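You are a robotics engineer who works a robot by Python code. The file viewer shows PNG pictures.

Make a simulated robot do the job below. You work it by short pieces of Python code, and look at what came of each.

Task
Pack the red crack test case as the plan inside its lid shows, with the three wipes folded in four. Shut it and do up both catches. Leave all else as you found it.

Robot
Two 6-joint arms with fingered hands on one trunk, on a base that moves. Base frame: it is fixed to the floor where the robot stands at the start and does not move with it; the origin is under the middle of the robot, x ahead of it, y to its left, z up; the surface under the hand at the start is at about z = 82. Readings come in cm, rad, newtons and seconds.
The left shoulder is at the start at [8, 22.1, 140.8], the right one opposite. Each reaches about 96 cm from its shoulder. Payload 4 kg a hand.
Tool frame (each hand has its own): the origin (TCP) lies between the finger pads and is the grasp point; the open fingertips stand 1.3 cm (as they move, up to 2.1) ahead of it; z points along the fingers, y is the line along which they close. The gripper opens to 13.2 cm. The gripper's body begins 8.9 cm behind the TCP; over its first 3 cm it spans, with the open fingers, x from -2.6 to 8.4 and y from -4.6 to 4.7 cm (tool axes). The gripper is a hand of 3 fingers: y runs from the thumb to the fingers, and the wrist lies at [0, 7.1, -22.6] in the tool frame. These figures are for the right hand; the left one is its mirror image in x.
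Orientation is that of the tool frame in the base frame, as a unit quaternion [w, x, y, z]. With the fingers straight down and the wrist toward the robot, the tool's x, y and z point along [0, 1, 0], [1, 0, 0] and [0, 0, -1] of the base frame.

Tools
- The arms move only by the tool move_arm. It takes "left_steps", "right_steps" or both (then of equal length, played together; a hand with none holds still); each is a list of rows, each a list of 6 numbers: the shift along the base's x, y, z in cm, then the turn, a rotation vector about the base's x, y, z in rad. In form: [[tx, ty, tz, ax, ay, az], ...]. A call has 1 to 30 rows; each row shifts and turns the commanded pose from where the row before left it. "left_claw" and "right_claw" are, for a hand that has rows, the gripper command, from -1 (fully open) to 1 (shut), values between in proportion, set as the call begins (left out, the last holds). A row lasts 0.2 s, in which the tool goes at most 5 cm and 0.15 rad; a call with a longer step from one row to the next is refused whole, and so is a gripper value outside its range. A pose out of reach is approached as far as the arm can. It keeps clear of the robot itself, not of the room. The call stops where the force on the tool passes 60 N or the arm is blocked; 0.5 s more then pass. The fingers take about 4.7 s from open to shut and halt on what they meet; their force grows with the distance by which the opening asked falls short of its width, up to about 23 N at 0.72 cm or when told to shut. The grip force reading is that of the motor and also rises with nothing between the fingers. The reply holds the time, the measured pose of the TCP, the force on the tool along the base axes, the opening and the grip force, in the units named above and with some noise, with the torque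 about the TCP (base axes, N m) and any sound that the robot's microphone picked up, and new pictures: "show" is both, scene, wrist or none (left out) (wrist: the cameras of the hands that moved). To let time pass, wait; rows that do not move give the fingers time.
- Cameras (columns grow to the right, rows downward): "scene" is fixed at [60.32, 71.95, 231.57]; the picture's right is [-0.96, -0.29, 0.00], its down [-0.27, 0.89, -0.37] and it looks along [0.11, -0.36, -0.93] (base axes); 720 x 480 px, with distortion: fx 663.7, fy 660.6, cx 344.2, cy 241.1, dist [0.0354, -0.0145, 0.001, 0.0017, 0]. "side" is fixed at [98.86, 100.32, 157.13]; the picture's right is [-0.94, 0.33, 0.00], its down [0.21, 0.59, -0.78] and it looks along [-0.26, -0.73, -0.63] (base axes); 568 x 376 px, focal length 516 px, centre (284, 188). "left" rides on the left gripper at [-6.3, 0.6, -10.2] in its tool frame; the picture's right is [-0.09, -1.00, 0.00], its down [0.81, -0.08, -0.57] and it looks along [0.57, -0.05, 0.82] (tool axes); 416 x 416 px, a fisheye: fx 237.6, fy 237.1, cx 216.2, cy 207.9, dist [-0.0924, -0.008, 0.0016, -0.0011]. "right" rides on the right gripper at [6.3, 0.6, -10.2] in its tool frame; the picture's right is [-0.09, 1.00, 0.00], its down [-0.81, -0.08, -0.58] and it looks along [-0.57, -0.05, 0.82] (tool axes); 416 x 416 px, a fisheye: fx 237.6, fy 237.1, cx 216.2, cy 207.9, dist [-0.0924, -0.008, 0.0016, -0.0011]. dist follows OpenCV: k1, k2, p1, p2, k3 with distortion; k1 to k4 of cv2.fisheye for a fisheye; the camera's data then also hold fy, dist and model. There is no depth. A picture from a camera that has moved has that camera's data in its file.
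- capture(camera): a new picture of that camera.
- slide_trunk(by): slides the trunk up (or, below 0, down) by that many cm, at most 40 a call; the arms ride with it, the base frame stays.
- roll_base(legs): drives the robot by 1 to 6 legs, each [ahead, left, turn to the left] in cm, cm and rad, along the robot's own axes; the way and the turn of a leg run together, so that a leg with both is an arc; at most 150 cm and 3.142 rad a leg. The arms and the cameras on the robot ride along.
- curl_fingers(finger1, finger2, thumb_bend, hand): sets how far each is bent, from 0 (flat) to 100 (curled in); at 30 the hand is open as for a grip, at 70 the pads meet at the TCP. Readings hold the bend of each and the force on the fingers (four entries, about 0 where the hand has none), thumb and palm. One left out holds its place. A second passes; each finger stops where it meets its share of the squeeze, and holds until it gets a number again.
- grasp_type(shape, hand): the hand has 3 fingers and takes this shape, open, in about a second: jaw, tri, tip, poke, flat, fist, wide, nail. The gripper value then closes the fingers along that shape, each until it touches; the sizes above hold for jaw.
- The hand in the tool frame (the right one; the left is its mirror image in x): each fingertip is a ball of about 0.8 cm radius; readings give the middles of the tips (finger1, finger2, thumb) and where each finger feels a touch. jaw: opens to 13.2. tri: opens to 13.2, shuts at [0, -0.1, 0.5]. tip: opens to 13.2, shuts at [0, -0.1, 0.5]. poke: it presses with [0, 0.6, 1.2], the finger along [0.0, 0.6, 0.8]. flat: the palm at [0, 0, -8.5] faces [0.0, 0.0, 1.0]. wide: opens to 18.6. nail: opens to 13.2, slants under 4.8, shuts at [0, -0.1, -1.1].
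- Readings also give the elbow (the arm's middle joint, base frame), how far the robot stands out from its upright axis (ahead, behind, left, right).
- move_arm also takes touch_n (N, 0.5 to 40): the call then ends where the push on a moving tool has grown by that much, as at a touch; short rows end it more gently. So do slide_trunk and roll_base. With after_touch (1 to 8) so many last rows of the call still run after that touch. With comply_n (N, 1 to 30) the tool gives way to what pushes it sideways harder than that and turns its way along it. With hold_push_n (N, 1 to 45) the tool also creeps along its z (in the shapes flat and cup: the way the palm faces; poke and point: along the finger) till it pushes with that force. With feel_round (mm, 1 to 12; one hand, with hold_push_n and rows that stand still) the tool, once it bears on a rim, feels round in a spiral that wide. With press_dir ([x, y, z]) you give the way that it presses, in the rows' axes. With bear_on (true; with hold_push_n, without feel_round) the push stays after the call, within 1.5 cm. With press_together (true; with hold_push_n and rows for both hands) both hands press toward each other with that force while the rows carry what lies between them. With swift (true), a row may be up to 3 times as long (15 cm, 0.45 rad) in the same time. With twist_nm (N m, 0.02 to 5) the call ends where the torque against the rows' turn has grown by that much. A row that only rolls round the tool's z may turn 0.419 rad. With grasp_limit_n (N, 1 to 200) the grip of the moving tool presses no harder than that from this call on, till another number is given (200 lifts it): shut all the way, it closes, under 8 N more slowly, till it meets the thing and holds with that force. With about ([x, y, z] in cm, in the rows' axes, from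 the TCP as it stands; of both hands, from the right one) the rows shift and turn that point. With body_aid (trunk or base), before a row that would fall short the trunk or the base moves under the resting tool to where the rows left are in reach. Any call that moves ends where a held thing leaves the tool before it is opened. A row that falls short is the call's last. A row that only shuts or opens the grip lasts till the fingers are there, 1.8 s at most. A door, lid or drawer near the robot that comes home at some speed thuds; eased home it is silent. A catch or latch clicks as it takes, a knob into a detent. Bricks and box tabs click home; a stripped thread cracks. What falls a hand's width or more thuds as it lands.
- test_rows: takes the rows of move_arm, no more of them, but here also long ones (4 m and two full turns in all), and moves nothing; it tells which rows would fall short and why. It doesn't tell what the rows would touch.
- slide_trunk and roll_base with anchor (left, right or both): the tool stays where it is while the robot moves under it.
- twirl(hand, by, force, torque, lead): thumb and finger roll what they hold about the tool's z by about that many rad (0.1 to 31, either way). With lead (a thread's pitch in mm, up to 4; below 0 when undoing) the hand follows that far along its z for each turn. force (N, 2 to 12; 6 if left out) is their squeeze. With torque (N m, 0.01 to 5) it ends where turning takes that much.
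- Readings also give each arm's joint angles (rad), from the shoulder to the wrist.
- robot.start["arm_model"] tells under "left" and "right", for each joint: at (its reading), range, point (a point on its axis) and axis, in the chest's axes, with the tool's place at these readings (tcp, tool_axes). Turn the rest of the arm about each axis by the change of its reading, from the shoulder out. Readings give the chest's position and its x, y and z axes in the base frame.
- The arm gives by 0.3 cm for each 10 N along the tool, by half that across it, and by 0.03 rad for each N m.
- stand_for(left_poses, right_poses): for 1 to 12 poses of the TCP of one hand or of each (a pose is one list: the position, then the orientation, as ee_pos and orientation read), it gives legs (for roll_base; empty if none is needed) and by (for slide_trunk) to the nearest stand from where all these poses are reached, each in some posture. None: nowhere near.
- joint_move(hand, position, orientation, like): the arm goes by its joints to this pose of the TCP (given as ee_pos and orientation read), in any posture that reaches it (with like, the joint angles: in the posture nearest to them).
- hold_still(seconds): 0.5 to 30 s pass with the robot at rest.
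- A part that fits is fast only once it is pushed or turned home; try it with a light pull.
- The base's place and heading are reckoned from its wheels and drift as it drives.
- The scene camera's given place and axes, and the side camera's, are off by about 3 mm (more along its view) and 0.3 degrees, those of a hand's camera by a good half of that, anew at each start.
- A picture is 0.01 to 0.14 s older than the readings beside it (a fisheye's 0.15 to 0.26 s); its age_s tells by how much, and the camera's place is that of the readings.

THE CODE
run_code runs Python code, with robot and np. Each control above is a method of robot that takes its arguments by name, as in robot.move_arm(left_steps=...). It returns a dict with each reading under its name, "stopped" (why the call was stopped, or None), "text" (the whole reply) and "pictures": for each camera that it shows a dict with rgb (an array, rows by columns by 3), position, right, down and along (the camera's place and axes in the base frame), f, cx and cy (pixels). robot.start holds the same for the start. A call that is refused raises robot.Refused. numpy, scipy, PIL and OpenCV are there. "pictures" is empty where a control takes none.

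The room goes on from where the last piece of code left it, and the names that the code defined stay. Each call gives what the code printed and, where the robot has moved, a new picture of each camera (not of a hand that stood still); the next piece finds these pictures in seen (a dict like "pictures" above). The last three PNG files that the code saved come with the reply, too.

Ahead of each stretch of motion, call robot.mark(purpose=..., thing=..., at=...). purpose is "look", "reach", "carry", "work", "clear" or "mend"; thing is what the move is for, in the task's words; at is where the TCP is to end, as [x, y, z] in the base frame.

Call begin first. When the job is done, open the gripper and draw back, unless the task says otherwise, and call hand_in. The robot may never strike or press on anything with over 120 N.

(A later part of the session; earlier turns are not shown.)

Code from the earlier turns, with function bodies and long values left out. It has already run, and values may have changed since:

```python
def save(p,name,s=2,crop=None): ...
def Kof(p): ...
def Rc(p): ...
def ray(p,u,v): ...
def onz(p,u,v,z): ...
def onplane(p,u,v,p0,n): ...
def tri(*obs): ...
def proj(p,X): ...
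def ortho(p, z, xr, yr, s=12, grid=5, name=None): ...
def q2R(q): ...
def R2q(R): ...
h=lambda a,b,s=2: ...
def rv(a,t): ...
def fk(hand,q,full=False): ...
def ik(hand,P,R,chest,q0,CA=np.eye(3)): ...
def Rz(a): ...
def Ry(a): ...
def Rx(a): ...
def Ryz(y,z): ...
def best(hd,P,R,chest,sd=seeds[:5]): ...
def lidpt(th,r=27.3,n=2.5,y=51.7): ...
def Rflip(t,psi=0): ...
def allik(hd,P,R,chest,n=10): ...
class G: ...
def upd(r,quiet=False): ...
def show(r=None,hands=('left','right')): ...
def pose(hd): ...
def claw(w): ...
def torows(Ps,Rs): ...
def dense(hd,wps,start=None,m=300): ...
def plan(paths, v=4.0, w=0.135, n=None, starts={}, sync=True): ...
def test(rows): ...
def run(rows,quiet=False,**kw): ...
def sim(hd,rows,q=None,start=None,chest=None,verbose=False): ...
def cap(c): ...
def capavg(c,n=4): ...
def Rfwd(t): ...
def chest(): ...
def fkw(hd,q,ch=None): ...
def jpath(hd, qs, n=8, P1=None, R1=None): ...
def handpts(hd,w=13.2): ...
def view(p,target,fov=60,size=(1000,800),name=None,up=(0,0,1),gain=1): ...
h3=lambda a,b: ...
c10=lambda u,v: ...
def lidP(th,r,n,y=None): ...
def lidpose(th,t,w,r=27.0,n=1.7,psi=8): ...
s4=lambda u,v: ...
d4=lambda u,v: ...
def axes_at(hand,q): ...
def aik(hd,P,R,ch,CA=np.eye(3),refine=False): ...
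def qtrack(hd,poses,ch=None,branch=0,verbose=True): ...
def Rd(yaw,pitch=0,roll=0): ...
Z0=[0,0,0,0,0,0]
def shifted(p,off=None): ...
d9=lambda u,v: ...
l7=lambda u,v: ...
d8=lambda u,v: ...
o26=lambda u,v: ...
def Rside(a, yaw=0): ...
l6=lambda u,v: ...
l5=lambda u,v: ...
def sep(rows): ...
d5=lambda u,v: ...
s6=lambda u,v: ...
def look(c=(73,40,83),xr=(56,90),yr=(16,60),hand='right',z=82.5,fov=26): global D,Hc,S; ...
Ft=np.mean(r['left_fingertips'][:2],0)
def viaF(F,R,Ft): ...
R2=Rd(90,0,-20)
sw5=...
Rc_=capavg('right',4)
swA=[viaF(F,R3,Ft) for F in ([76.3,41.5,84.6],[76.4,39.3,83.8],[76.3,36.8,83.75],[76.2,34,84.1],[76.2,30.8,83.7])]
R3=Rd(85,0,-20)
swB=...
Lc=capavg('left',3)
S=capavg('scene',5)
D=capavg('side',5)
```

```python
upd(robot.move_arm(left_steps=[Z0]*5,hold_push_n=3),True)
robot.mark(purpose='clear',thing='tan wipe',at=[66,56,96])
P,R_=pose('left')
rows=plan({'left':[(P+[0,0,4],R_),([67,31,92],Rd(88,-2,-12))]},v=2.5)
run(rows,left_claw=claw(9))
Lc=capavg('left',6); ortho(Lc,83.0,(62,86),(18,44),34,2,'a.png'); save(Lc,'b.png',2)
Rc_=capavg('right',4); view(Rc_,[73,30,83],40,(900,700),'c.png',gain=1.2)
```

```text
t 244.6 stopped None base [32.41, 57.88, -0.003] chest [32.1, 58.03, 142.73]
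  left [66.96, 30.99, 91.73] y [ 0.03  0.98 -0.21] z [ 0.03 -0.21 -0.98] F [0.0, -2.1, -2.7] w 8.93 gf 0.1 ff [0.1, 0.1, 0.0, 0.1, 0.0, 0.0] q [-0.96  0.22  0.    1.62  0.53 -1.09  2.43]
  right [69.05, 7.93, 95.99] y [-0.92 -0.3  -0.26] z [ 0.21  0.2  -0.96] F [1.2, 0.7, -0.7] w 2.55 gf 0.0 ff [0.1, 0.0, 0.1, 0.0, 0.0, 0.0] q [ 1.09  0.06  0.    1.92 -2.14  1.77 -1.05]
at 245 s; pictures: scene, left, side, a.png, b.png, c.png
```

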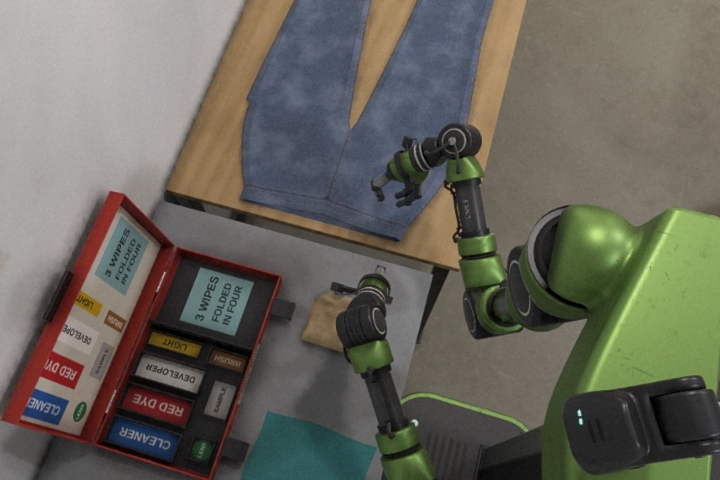

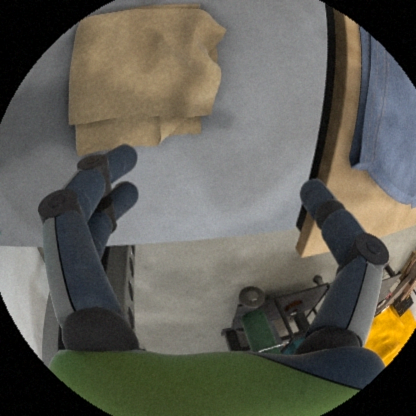

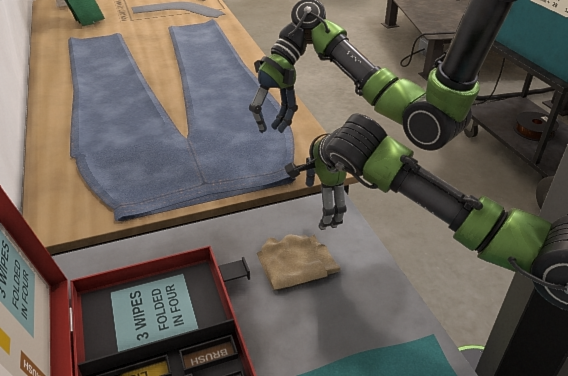

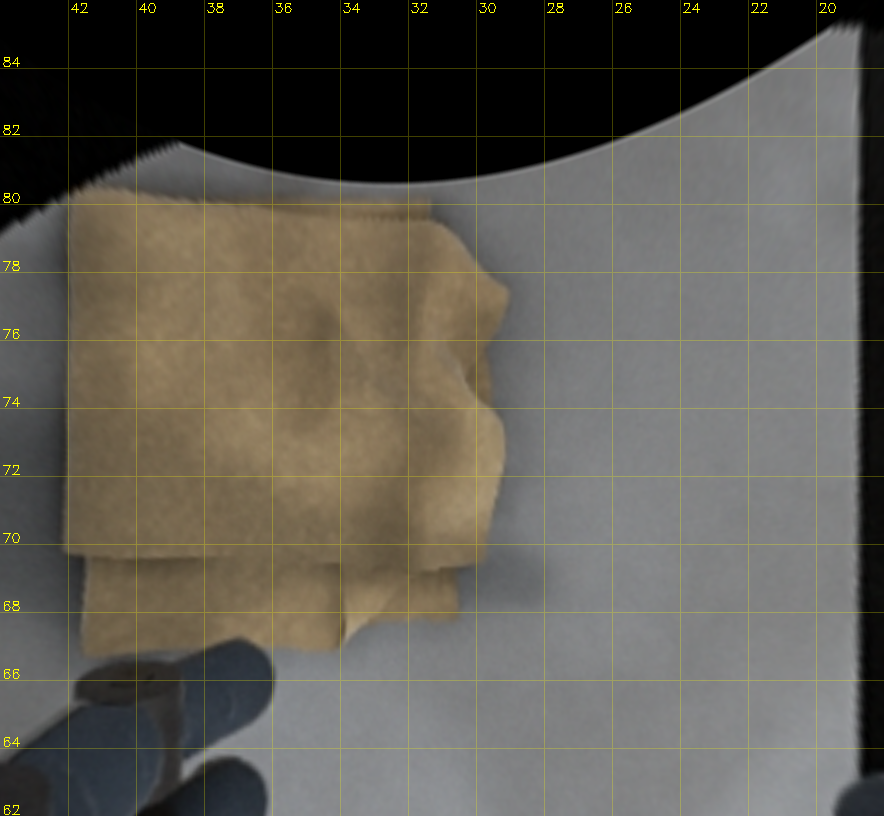

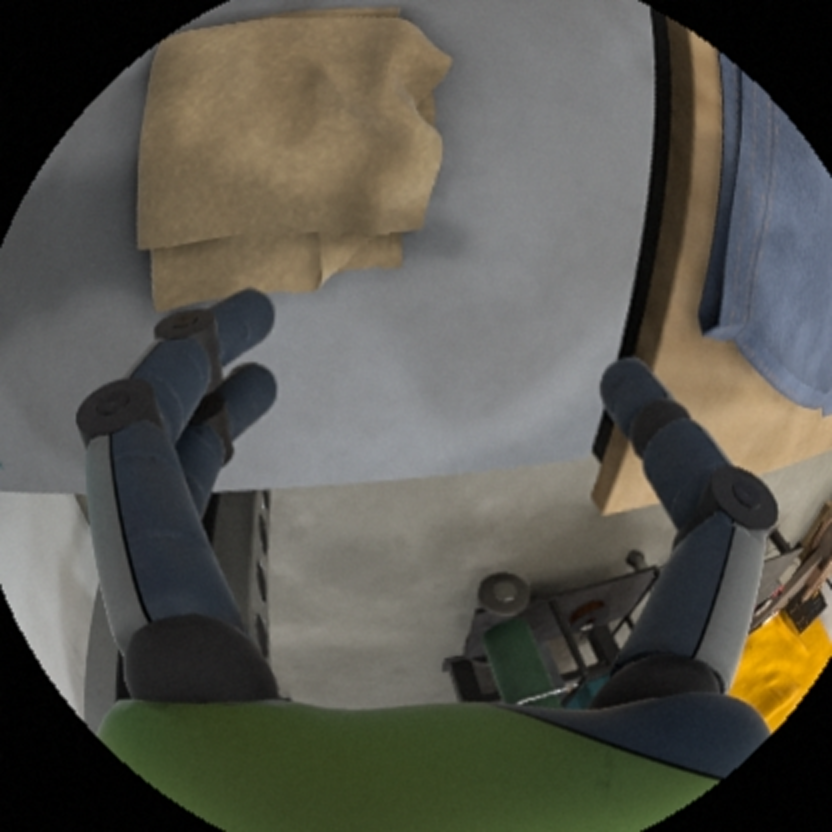

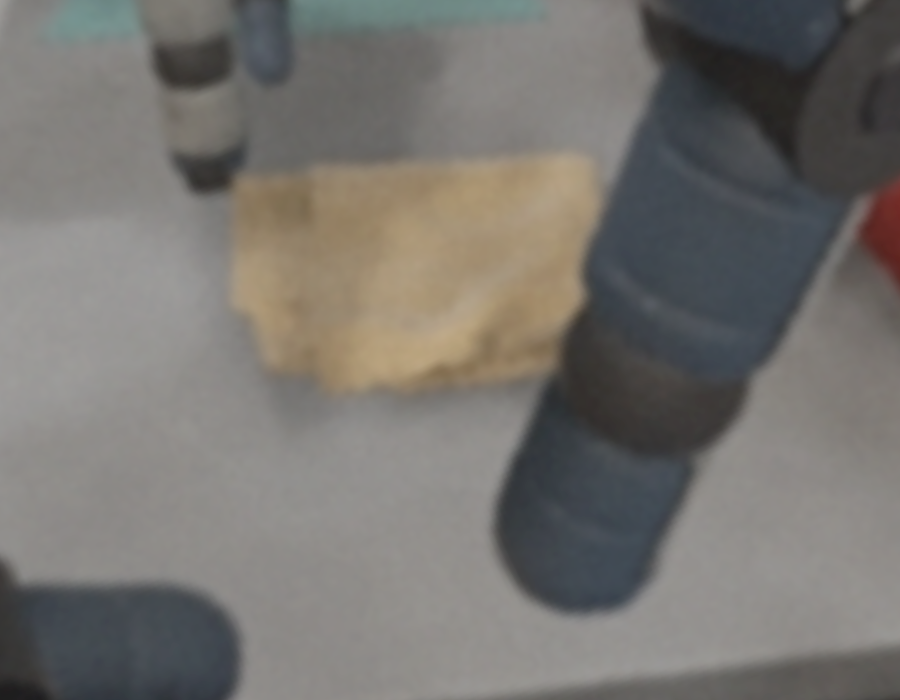

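```python
lp=[([70,48,95],Rd(92,-3,-6)),([76,68,95],Rd(98,-5,0)),([78,76,93],Rd(100,-5,0))]
rp=[([70.5,16,96],Rd(-140,-11,8)),([73.3,30,92],Rd(-103,-6,2)),([74.4,36,86.5],Rd(-92,0,0))]
qtrack('left',lp+[([80.3,80.6,83.5],Rd(95,0,0))]); qtrack('right',rp+[([74.4,36,83.6],Rd(-92,0,0)),([80.3,62.3,83.5],Rd(-92,0,0))],branch=1)
rows=plan({'left':lp,'right':rp},v=4)
r=test(rows); print(sep(rows))
```

```text
[70 48 95] [-0.66  0.01  0.    2.    0.57 -1.42  2.34] marg 0.56 (j3)
    [76 68 95] [-0.15 -0.06  0.    2.1   0.66 -1.69  2.03] marg 0.31 (j5)
    [78 76 93] [ 0.08 -0.04  0.    2.02  0.72 -1.76  1.85] marg 0.25 (j5)
    [80.3 80.6 83.5] [ 0.19  0.07  0.    1.62  0.71 -1.73  1.57] marg 0.28 (j5)
    [70.5 16.  96. ] [ 0.9  -0.05  0.    2.06 -2.16  1.83 -1.23] marg 0.17 (j5)
    [73.3 30.  92. ] [ 0.42 -0.11  0.    2.06 -2.33  1.9  -1.51] marg 0.10 (j5)
    [74.4 36.  86.5] [ 0.2  -0.07  0.    1.87 -2.42  1.85 -1.55] marg 0.16 (j5)
    [74.4 36.  83.6] [ 0.2  -0.08  0.    1.79 -2.44  1.79 -1.6 ] marg 0.22 (j5)
    [80.3 62.3 83.5] [-0.45  0.18  0.    1.48 -2.52  1.35 -1.13] marg 0.34 (j4)
TEST 14 rows: every row is in reach
left fingertips at the last pose, as now bent (base frame): [[78.3, 81.5, 92.5], [75.9, 81.1, 92.3], [79.0, 70.7, 92.7]]
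right fingertips at the last pose, as now bent (base frame): [[75.5, 34.0, 86.0], [73.1, 34.0, 86.0], [74.5, 38.2, 86.1]]
[24.65 26.58 28.42 30.14 31.73 33.12 34.27 35.24 36.12 37.   37.95 38.99 40.07 40.68]
at 245 s; pictures: scene, side
```

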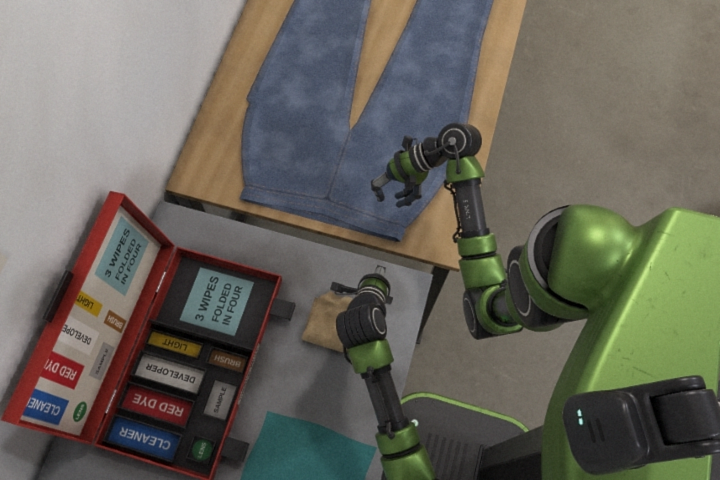

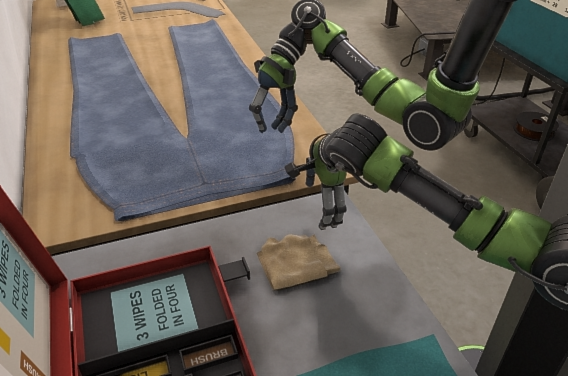

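```python
rp=[([70.5,16,96],Rd(-140,-11,8)),([73.3,30,92],Rd(-103,-6,2)),([74.4,36.3,86.5],Rd(-92,0,0))]
robot.mark(purpose='reach',thing='tan wipe',at=[74.4,36.3,83.7])
run(plan({'left':lp,'right':rp},v=4),quiet=True,left_claw=claw(2.4),right_claw=claw(4.0))
run(plan({'right':[([74.4,36.3,84.1],Rd(-92,0,0))]},v=1.5),quiet=True)
upd(robot.move_arm(right_steps=[Z0]*5,hold_push_n=6))
upd(robot.move_arm(right_steps=[Z0]*3,hold_push_n=6,right_claw=1)); print(G.last['right_fingertips'])
robot.mark(purpose='carry',thing='tan wipe',at=[102.4,39.5,84.2])
run(plan({'right':[([74.6,36.3,87.5],Rd(-92,-2,0))]},v=1.2)); print(G.last['right_fingertips'])
Rc_=capavg('right',4); save(Rc_,'a.png',2)
D=capavg('side',5); view(shifted(D),[74,36,85],14,(1000,800),'b.png',gain=1.3)
Lc=capavg('left',5); Lteal=Lc; ortho(Lc,82.2,(54,90),(54,92),24,5,'c.png')
```

```text
t 250.8 stopped None base [32.41, 57.88, -0.003] chest [32.02, 58.3, 142.74]
  left [78.0, 76.12, 93.0] y [-0.17  0.98 -0.01] z [ 0.08  0.   -1.  ] F [1.1, -0.8, -4.1] w 2.31 gf 0.0 ff [0.0, 0.0, 0.0, 0.0, 0.0, 0.0] q [ 0.08 -0.04  0.    2.03  0.71 -1.76  1.86]
  right [74.42, 36.28, 83.54] y [-0.04 -1.    0.  ] z [ 0. -0. -1.] F [1.9, 1.2, 8.3] w 4.07 gf 0.1 ff [0.0, 0.1, 0.0, 0.0, 0.0, 0.0] q [ 0.2  -0.09  0.    1.8  -2.44  1.78 -1.61]
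t 253.9 stopped None base [32.41, 57.88, -0.003] chest [32.07, 58.27, 142.74]
  left [78.01, 76.11, 93.04] y [-0.17  0.98 -0.01] z [ 0.08  0.   -1.  ] F [0.9, -1.1, -3.6] w 2.31 gf 0.0 ff [0.1, 0.1, 0.0, 0.0, 0.0, 0.0] q [ 0.08 -0.04  0.    2.03  0.71 -1.76  1.86]
  right [74.46, 36.31, 83.59] y [-0.04 -1.   -0.  ] z [ 0.01 -0.   -1.  ] F [2.9, 0.8, 6.5] w 0.01 gf 23.2 ff [0.0, 0.0, 0.1, 0.0, 0.1, 0.1] q [ 0.2  -0.09  0.    1.8  -2.44  1.78 -1.61]
[[1.15, 0.69, 0.59], [-1.19, 0.74, 0.57], [0.0, -1.13, 0.45]]
t 255.4 stopped None base [32.41, 57.88, -0.003] chest [32.12, 58.26, 142.73]
  left [78.02, 76.1, 93.02] y [-0.17  0.98 -0.01] z [ 0.08  0.   -1.  ] F [1.0, -1.1, -4.0] w 2.31 gf 0.1 ff [0.0, 0.0, 0.1, 0.1, 0.0, 0.0] q [ 0.08 -0.04  0.    2.03  0.71 -1.76  1.86]
  right [74.47, 36.31, 87.16] y [-0.03 -1.   -0.  ] z [ 0.03 -0.   -1.  ] F [2.6, 2.2, -1.8] w 0.01 gf 22.9 ff [0.1, 0.0, 0.0, 0.0, 0.0, 0.0] q [ 0.2  -0.09  0.    1.92 -2.42  1.85 -1.55]
[[1.23, 0.67, 0.58], [-1.19, 0.74, 0.57], [0.0, -1.13, 0.45]]
at 255 s; pictures: scene, right, left, side, a.png, b.png, c.png
```

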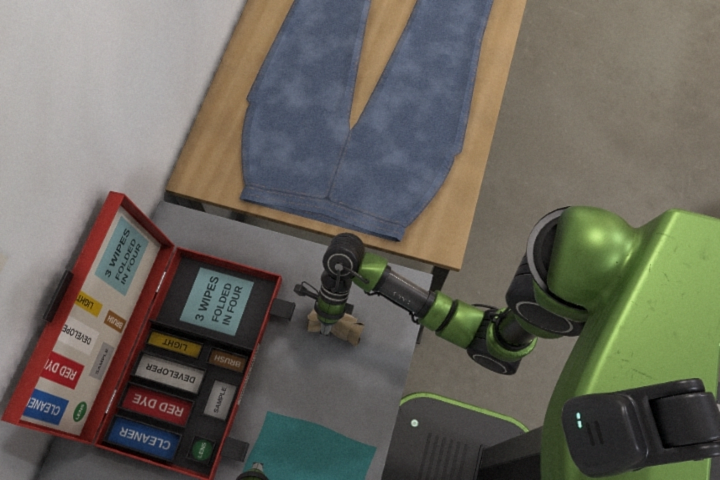

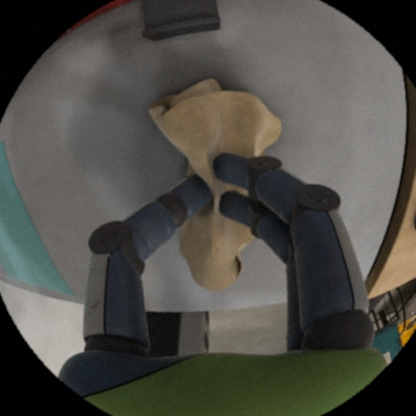

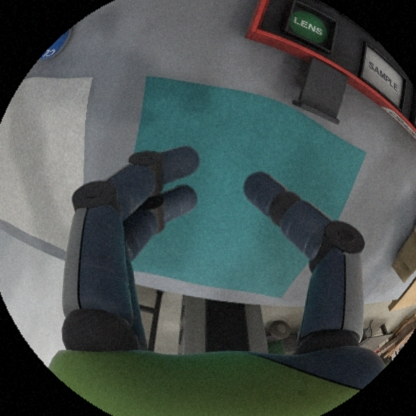

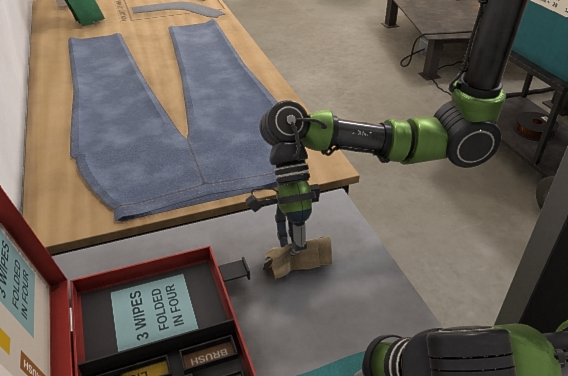

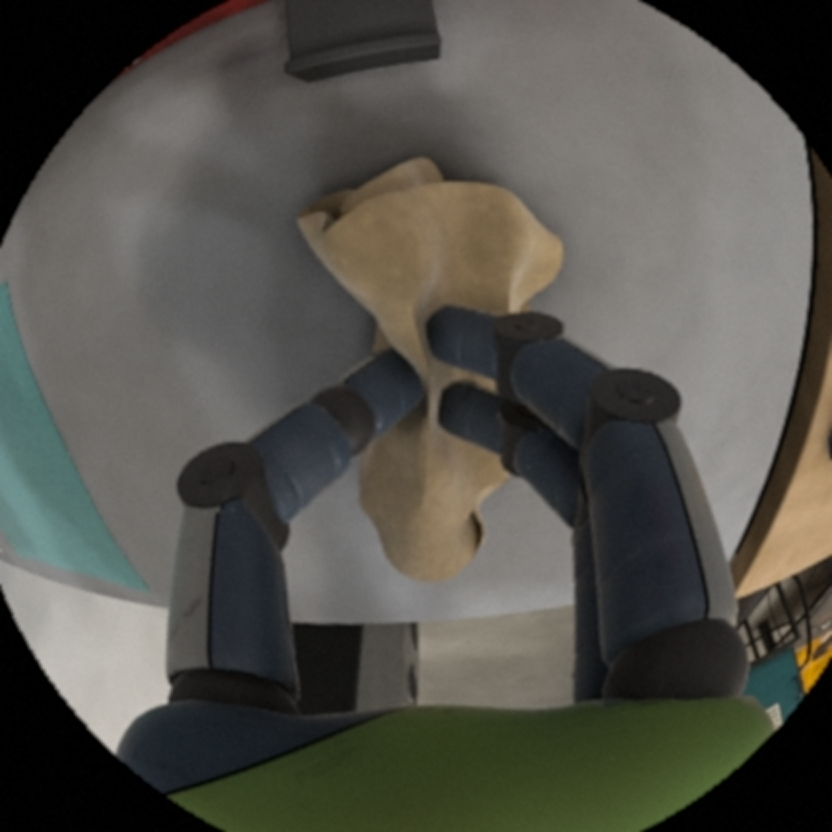

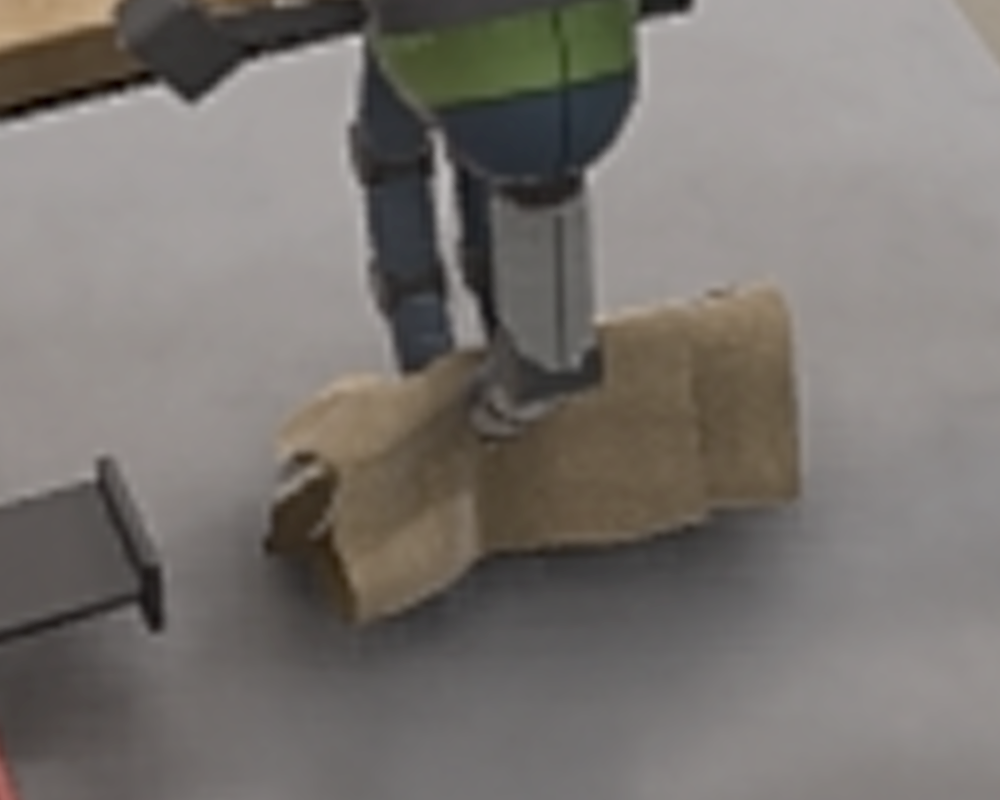

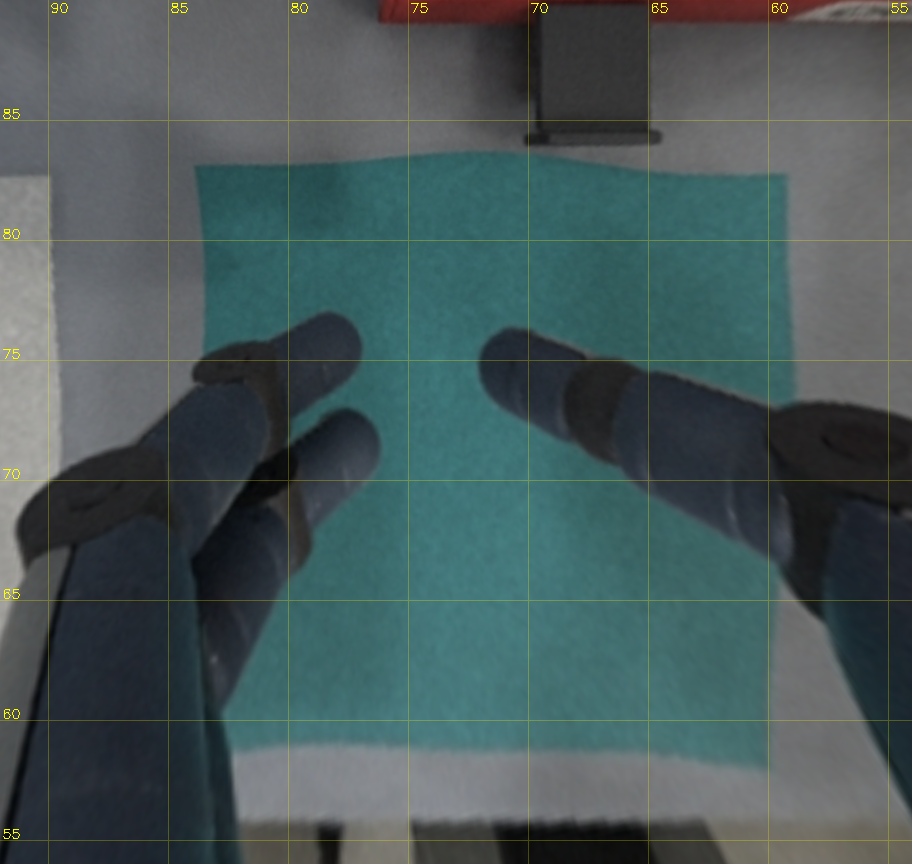

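```python
rp=[([77,37,92.5],Rd(-92,-5,0)),([88,38.5,94.5],Rd(-91,-5,0)),([100,39.7,93],Rd(-91,-3,0)),([102.9,39.9,89],Rd(-91,-1,0))]
qtrack('right',rp+[([102.9,39.9,84],Rd(-91,0,0))],branch=1)
rows=plan({'right':rp},v=3.2)
r=test(rows)
if 'every row is in reach' in r['text']:
    run(rows); print(G.last['right_fingertips'])
    Rc_=capavg('right',4); save(Rc_,'a.png',2)
    D=capavg('side',5); view(shifted(D),[102,39,85],16,(1000,800),'b.png',gain=1.3)
    S=capavg('scene',5); ortho(shifted(S),84,(88,116),(27,52),28,2,'c.png')
```

```text
[77.  37.  92.5] [ 0.17 -0.03  0.    2.   -2.39  1.89 -1.46] marg 0.11 (j5)
    [88.  38.5 94.5] [ 0.1   0.26  0.    1.69 -2.4   1.85 -1.43] marg 0.16 (j5)
    [100.   39.7  93. ] [ 0.06  0.62  0.    1.09 -2.44  1.67 -1.54] marg 0.34 (j5)
    [102.9  39.9  89. ] [ 0.05  0.79  0.    0.67 -2.44  1.49 -1.68] marg 0.42 (j3)
    [102.9  39.9  84. ] OUT OF REACH
TEST 13 rows: every row is in reach
right fingertips at the last pose, as now bent (base frame): [[104.2, 39.2, 88.5], [101.8, 39.2, 88.5], [103.0, 40.9, 88.6]]
t 259.3 stopped None base [32.41, 57.88, -0.003] chest [32.28, 58.26, 142.73]
  left [78.02, 76.1, 93.02] y [-0.17  0.98 -0.01] z [ 0.08  0.   -1.  ] F [0.9, -0.7, -3.8] w 2.31 gf 0.1 ff [0.0, 0.0, 0.0, 0.0, 0.0, 0.0] q [ 0.08 -0.05  0.    2.04  0.71 -1.76  1.86]
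  right [102.99, 39.86, 89.0] y [-0.02 -1.   -0.  ] z [ 0.02 -0.   -1.  ] F [2.9, 2.1, -1.5] w 0.01 gf 22.8 ff [0.0, 0.0, 0.0, 0.0, 0.1, 0.0] q [ 0.05  0.76  0.    0.73 -2.44  1.52 -1.66]
[[1.23, 0.67, 0.58], [-1.19, 0.74, 0.57], [0.0, -1.13, 0.45]]
at 259 s; pictures: scene, right, side, a.png, b.png, c.png
```

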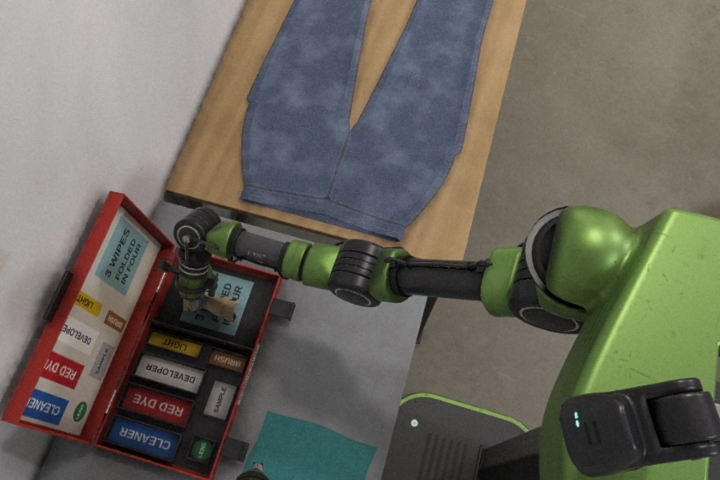

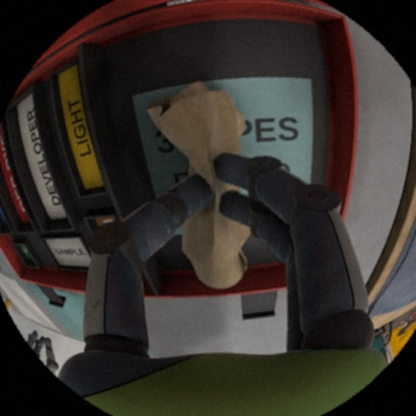

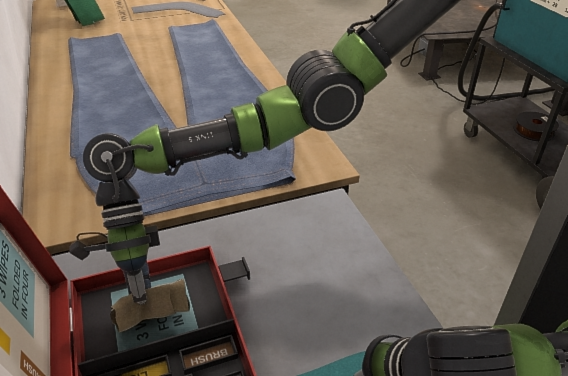

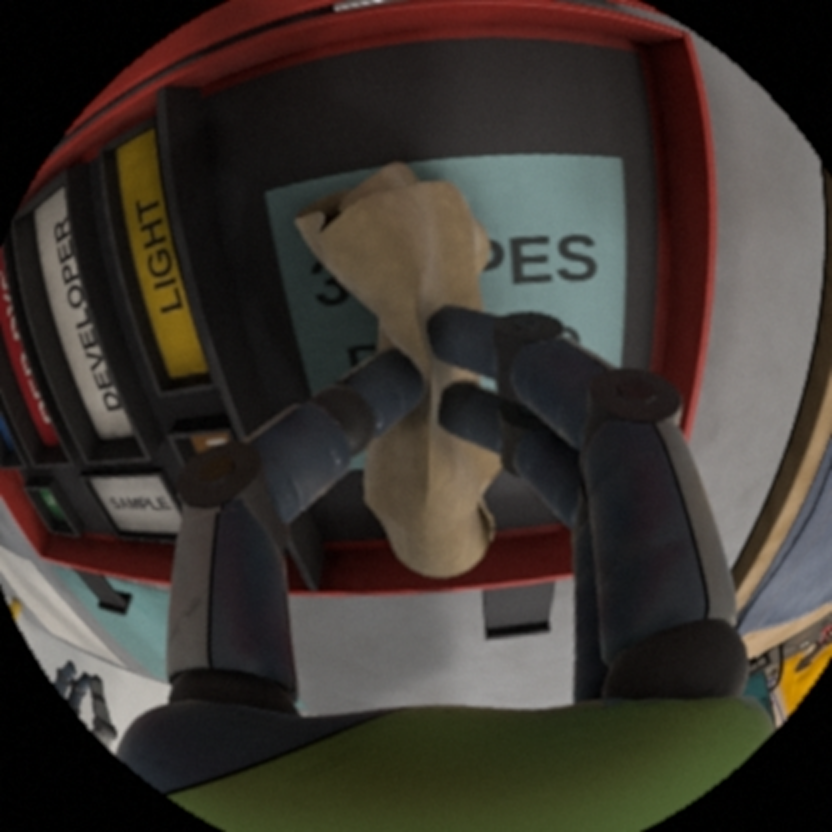

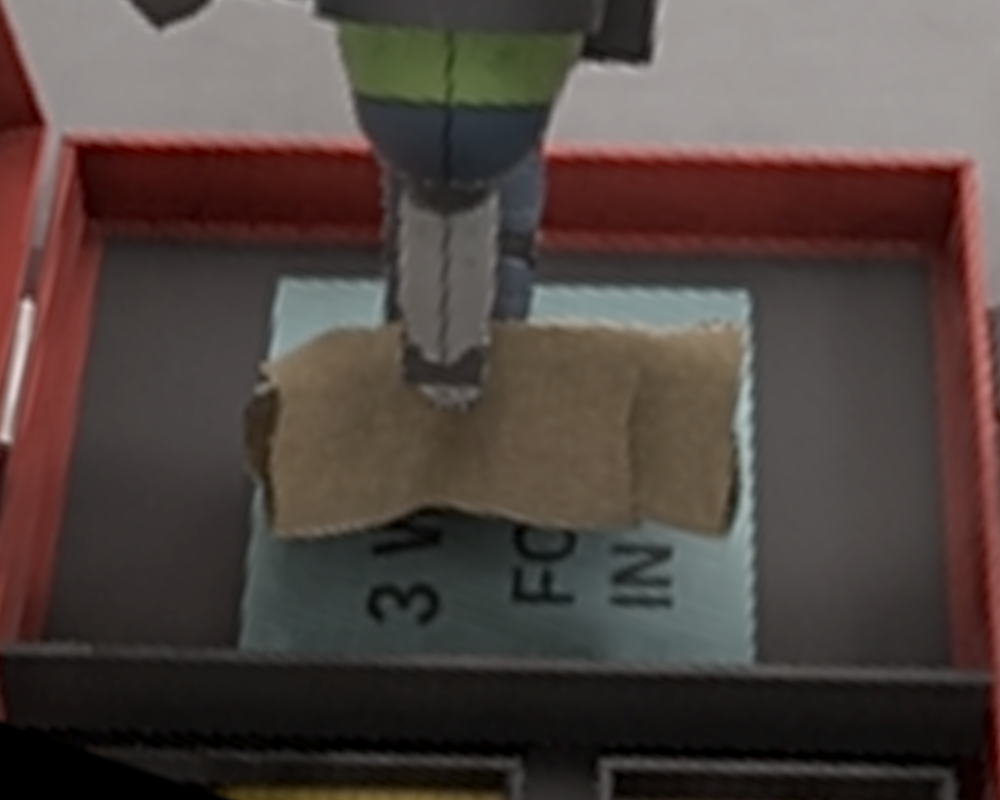

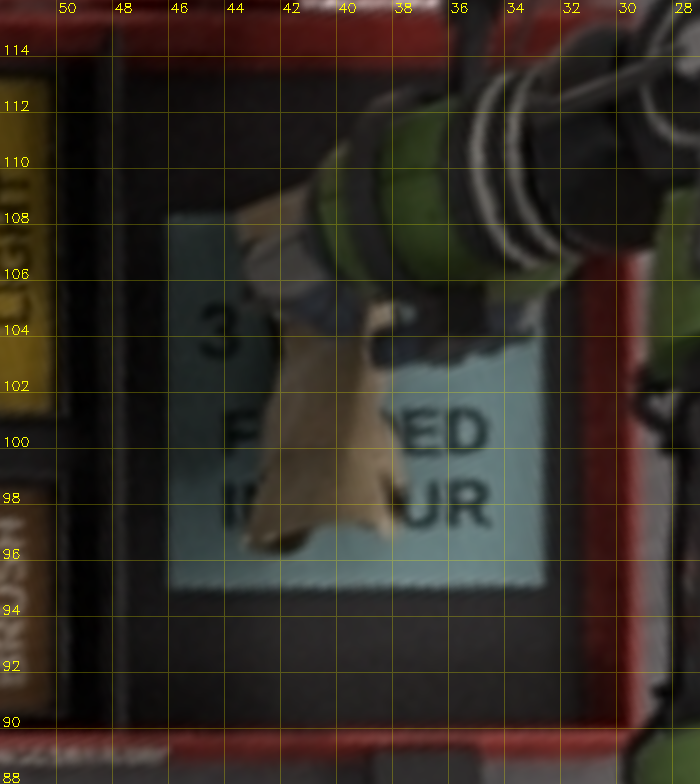

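```python
X=102.7
rp=[([X,38.8,88.6],Rd(-91,-2,-14)),([X,40.5,87.7],Rd(-91,-3,-18)),([X,42.2,87.0],Rd(-91,-3,-10)),([X,41.2,86.2],Rd(-91,-3,4)),([X,39.9,85.2],Rd(-91,-4,5))]
qtrack('right',rp+[([X,39.9,83.8],Rd(-91,-4,0))],branch=1)
rows=plan({'right':rp},v=0.9,w=0.08)
r=test(rows)
if 'every row is in reach' in r['text']:
    run(rows)
    Rc_=capavg('right',4); save(Rc_,'a.png',2)
    D=capavg('side',5); view(shifted(D),[102,39,84],16,(1000,800),'b.png',gain=1.3)
    S=capavg('scene',5); ortho(shifted(S),83.3,(88,116),(27,52),28,2,'c.png')
```

```text
[102.7  38.8  88.6] [-0.02  0.74  0.    0.78 -2.69  1.48 -1.58] marg 0.18 (j4)
    [102.7  40.5  87.7] [-0.08  0.74  0.    0.76 -2.76  1.42 -1.55] marg 0.10 (j4)
    [102.7  42.2  87. ] [-0.05  0.74  0.    0.72 -2.61  1.41 -1.6 ] marg 0.25 (j4)
    [102.7  41.2  86.2] [ 0.05  0.78  0.    0.59 -2.36  1.41 -1.77] marg 0.34 (j3)
    [102.7  39.9  85.2] [ 0.08  0.79  0.    0.53 -2.34  1.39 -1.84] marg 0.28 (j3)
    [102.7  39.9  83.8] [ 0.05  0.8   0.    0.49 -2.42  1.33 -1.83] marg 0.24 (j3)
TEST 31 rows: every row is in reach
right fingertips at the last pose, as now bent (base frame): [[103.9, 39.3, 84.7], [101.5, 39.2, 84.5], [102.7, 41.0, 84.9]]
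t 266.6 stopped None base [32.41, 57.88, -0.003] chest [32.28, 58.27, 142.73]
  left [78.03, 76.11, 93.01] y [-0.17  0.98 -0.01] z [ 0.08  0.   -1.  ] F [0.5, -0.5, -3.7] w 2.31 gf 0.0 ff [0.0, 0.0, 0.0, 0.0, 0.0, 0.0] q [ 0.08 -0.05  0.    2.04  0.71 -1.76  1.86]
  right [102.7, 39.9, 85.23] y [-0.01 -1.   -0.08] z [ 0.07  0.08 -0.99] F [2.3, 2.3, -0.4] w 0.01 gf 22.9 ff [0.1, 0.1, 0.1, 0.1, 0.0, 0.1] q [ 0.08  0.75  0.    0.61 -2.34  1.42 -1.81]
at 267 s; pictures: scene, right, side, a.png, b.png, c.png
```

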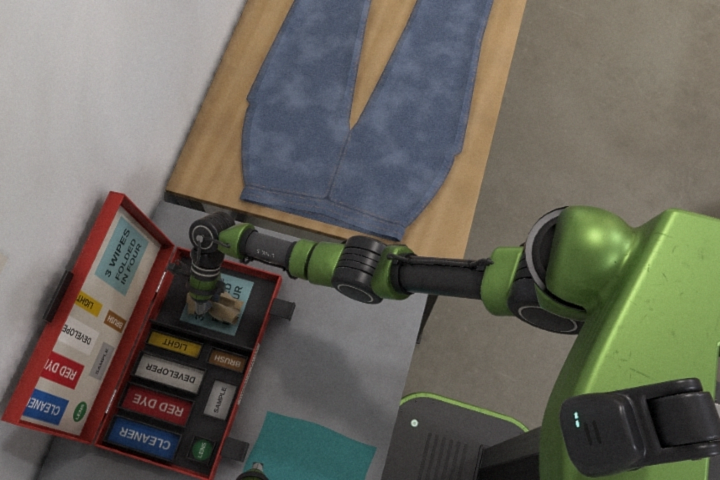

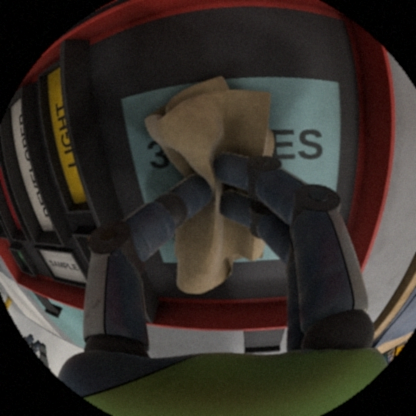

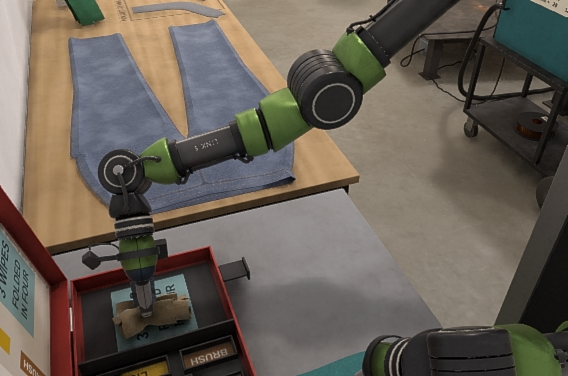

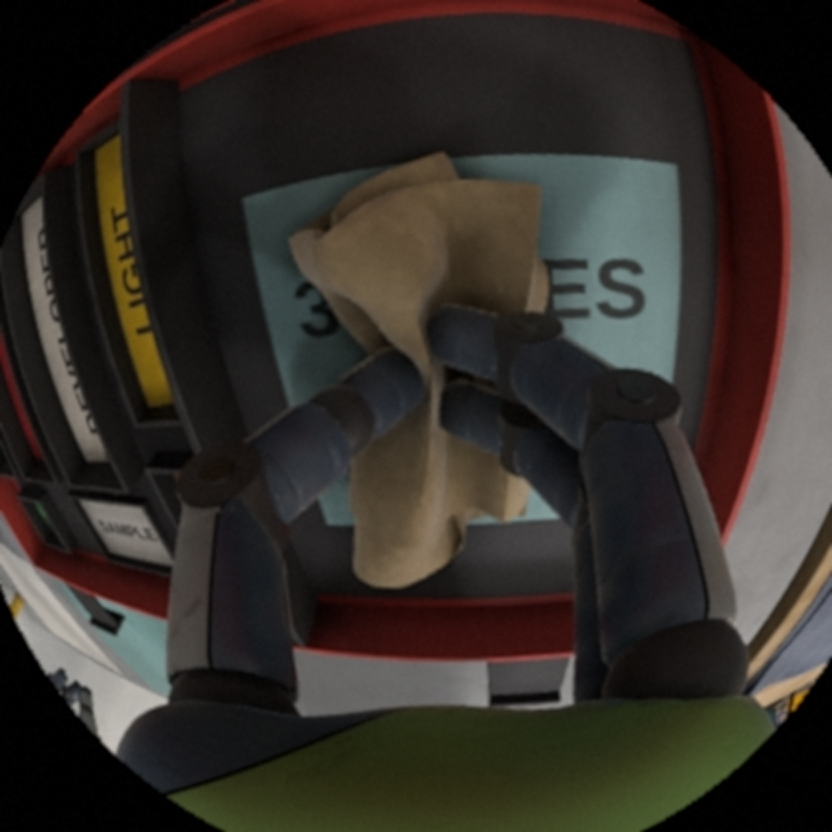

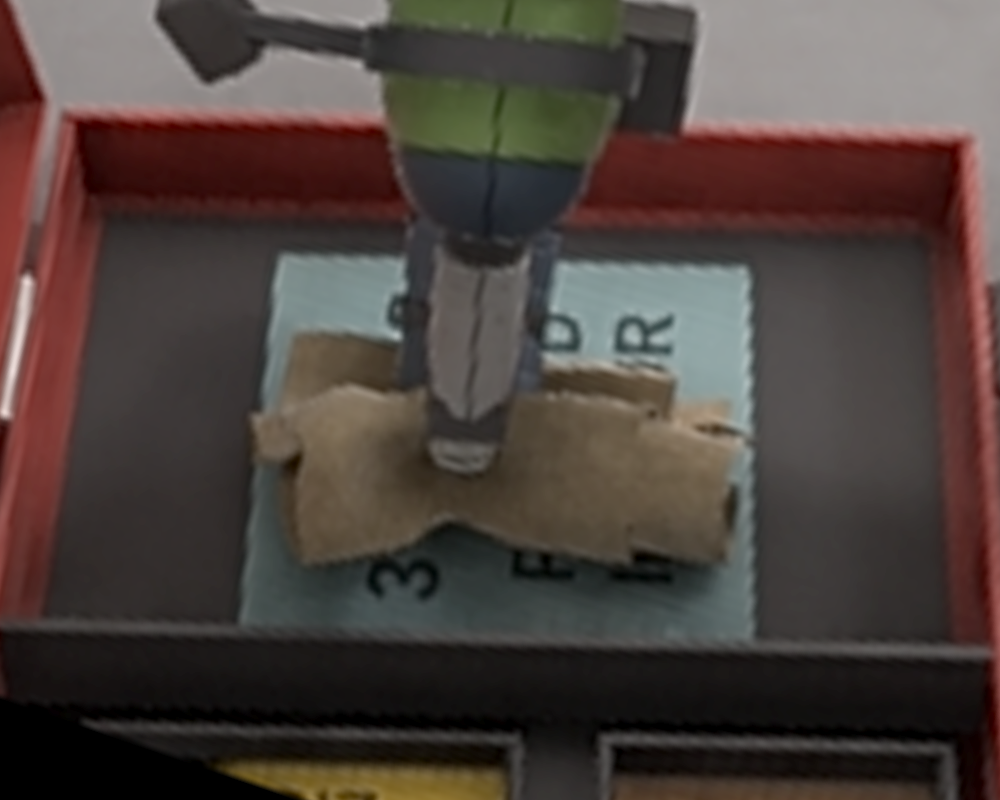

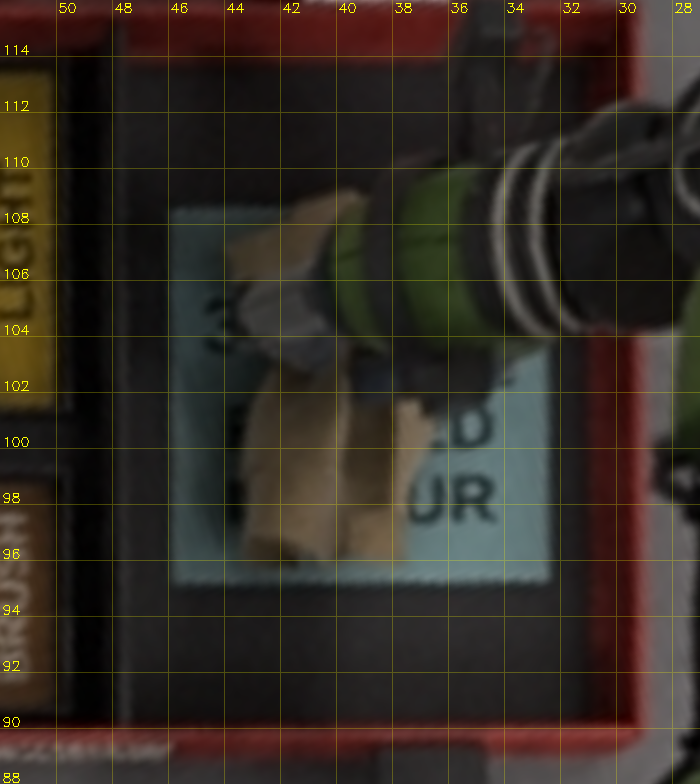

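```python
robot.mark(purpose='work',thing='tan wipe',at=[102.7,39.7,84])
run(plan({'right':[([X,39.6,84.5],Rd(-91,-3,0))]},v=0.6,w=0.06),quiet=True)
upd(robot.move_arm(right_steps=[Z0]*4,hold_push_n=3))
upd(robot.move_arm(right_steps=[Z0]*3,hold_push_n=3,right_claw=claw(5.0))); print(G.last['right_fingertips'])
Rc_=capavg('right',4); save(Rc_,'a.png',2)
D=capavg('side',5); view(shifted(D),[102,39,84],16,(1000,800),'b.png',gain=1.3)
S=capavg('scene',5); ortho(shifted(S),83.3,(88,116),(27,52),28,2,'c.png')
```

```text
t 268.5 stopped None base [32.41, 57.88, -0.003] chest [32.24, 58.27, 142.73]
  left [78.02, 76.11, 93.02] y [-0.17  0.98 -0.01] z [ 0.08  0.   -1.  ] F [0.9, -0.9, -3.7] w 2.31 gf 0.0 ff [0.0, 0.0, 0.0, 0.0, 0.1, 0.0] q [ 0.08 -0.05  0.    2.04  0.71 -1.76  1.86]
  right [102.75, 39.58, 84.44] y [-0.02 -1.   -0.01] z [ 0.06  0.01 -1.  ] F [1.8, 2.4, 1.2] w 0.01 gf 23.2 ff [0.0, 0.0, 0.1, 0.0, 0.0, 0.0] q [ 0.06  0.78  0.    0.56 -2.42  1.38 -1.8 ]
t 270.6 stopped None base [32.41, 57.88, -0.003] chest [32.22, 58.27, 142.74]
  left [78.0, 76.11, 93.02] y [-0.17  0.98 -0.01] z [ 0.08  0.   -1.  ] F [0.8, -0.9, -3.7] w 2.31 gf 0.0 ff [0.0, 0.0, 0.1, 0.1, 0.1, 0.1] q [ 0.08 -0.05  0.    2.04  0.71 -1.76  1.86]
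  right [102.78, 39.55, 84.1] y [-0.02 -1.   -0.01] z [ 0.06  0.01 -1.  ] F [2.6, 1.2, 2.8] w 3.21 gf 1.3 ff [0.1, 0.1, 0.1, 0.1, 0.0, 0.1] q [ 0.06  0.79  0.    0.52 -2.42  1.36 -1.81]
[[1.17, 2.03, 0.42], [-1.19, 2.47, 0.58], [0.01, -2.31, 0.43]]
at 271 s; pictures: scene, right, side, a.png, b.png, c.png
```

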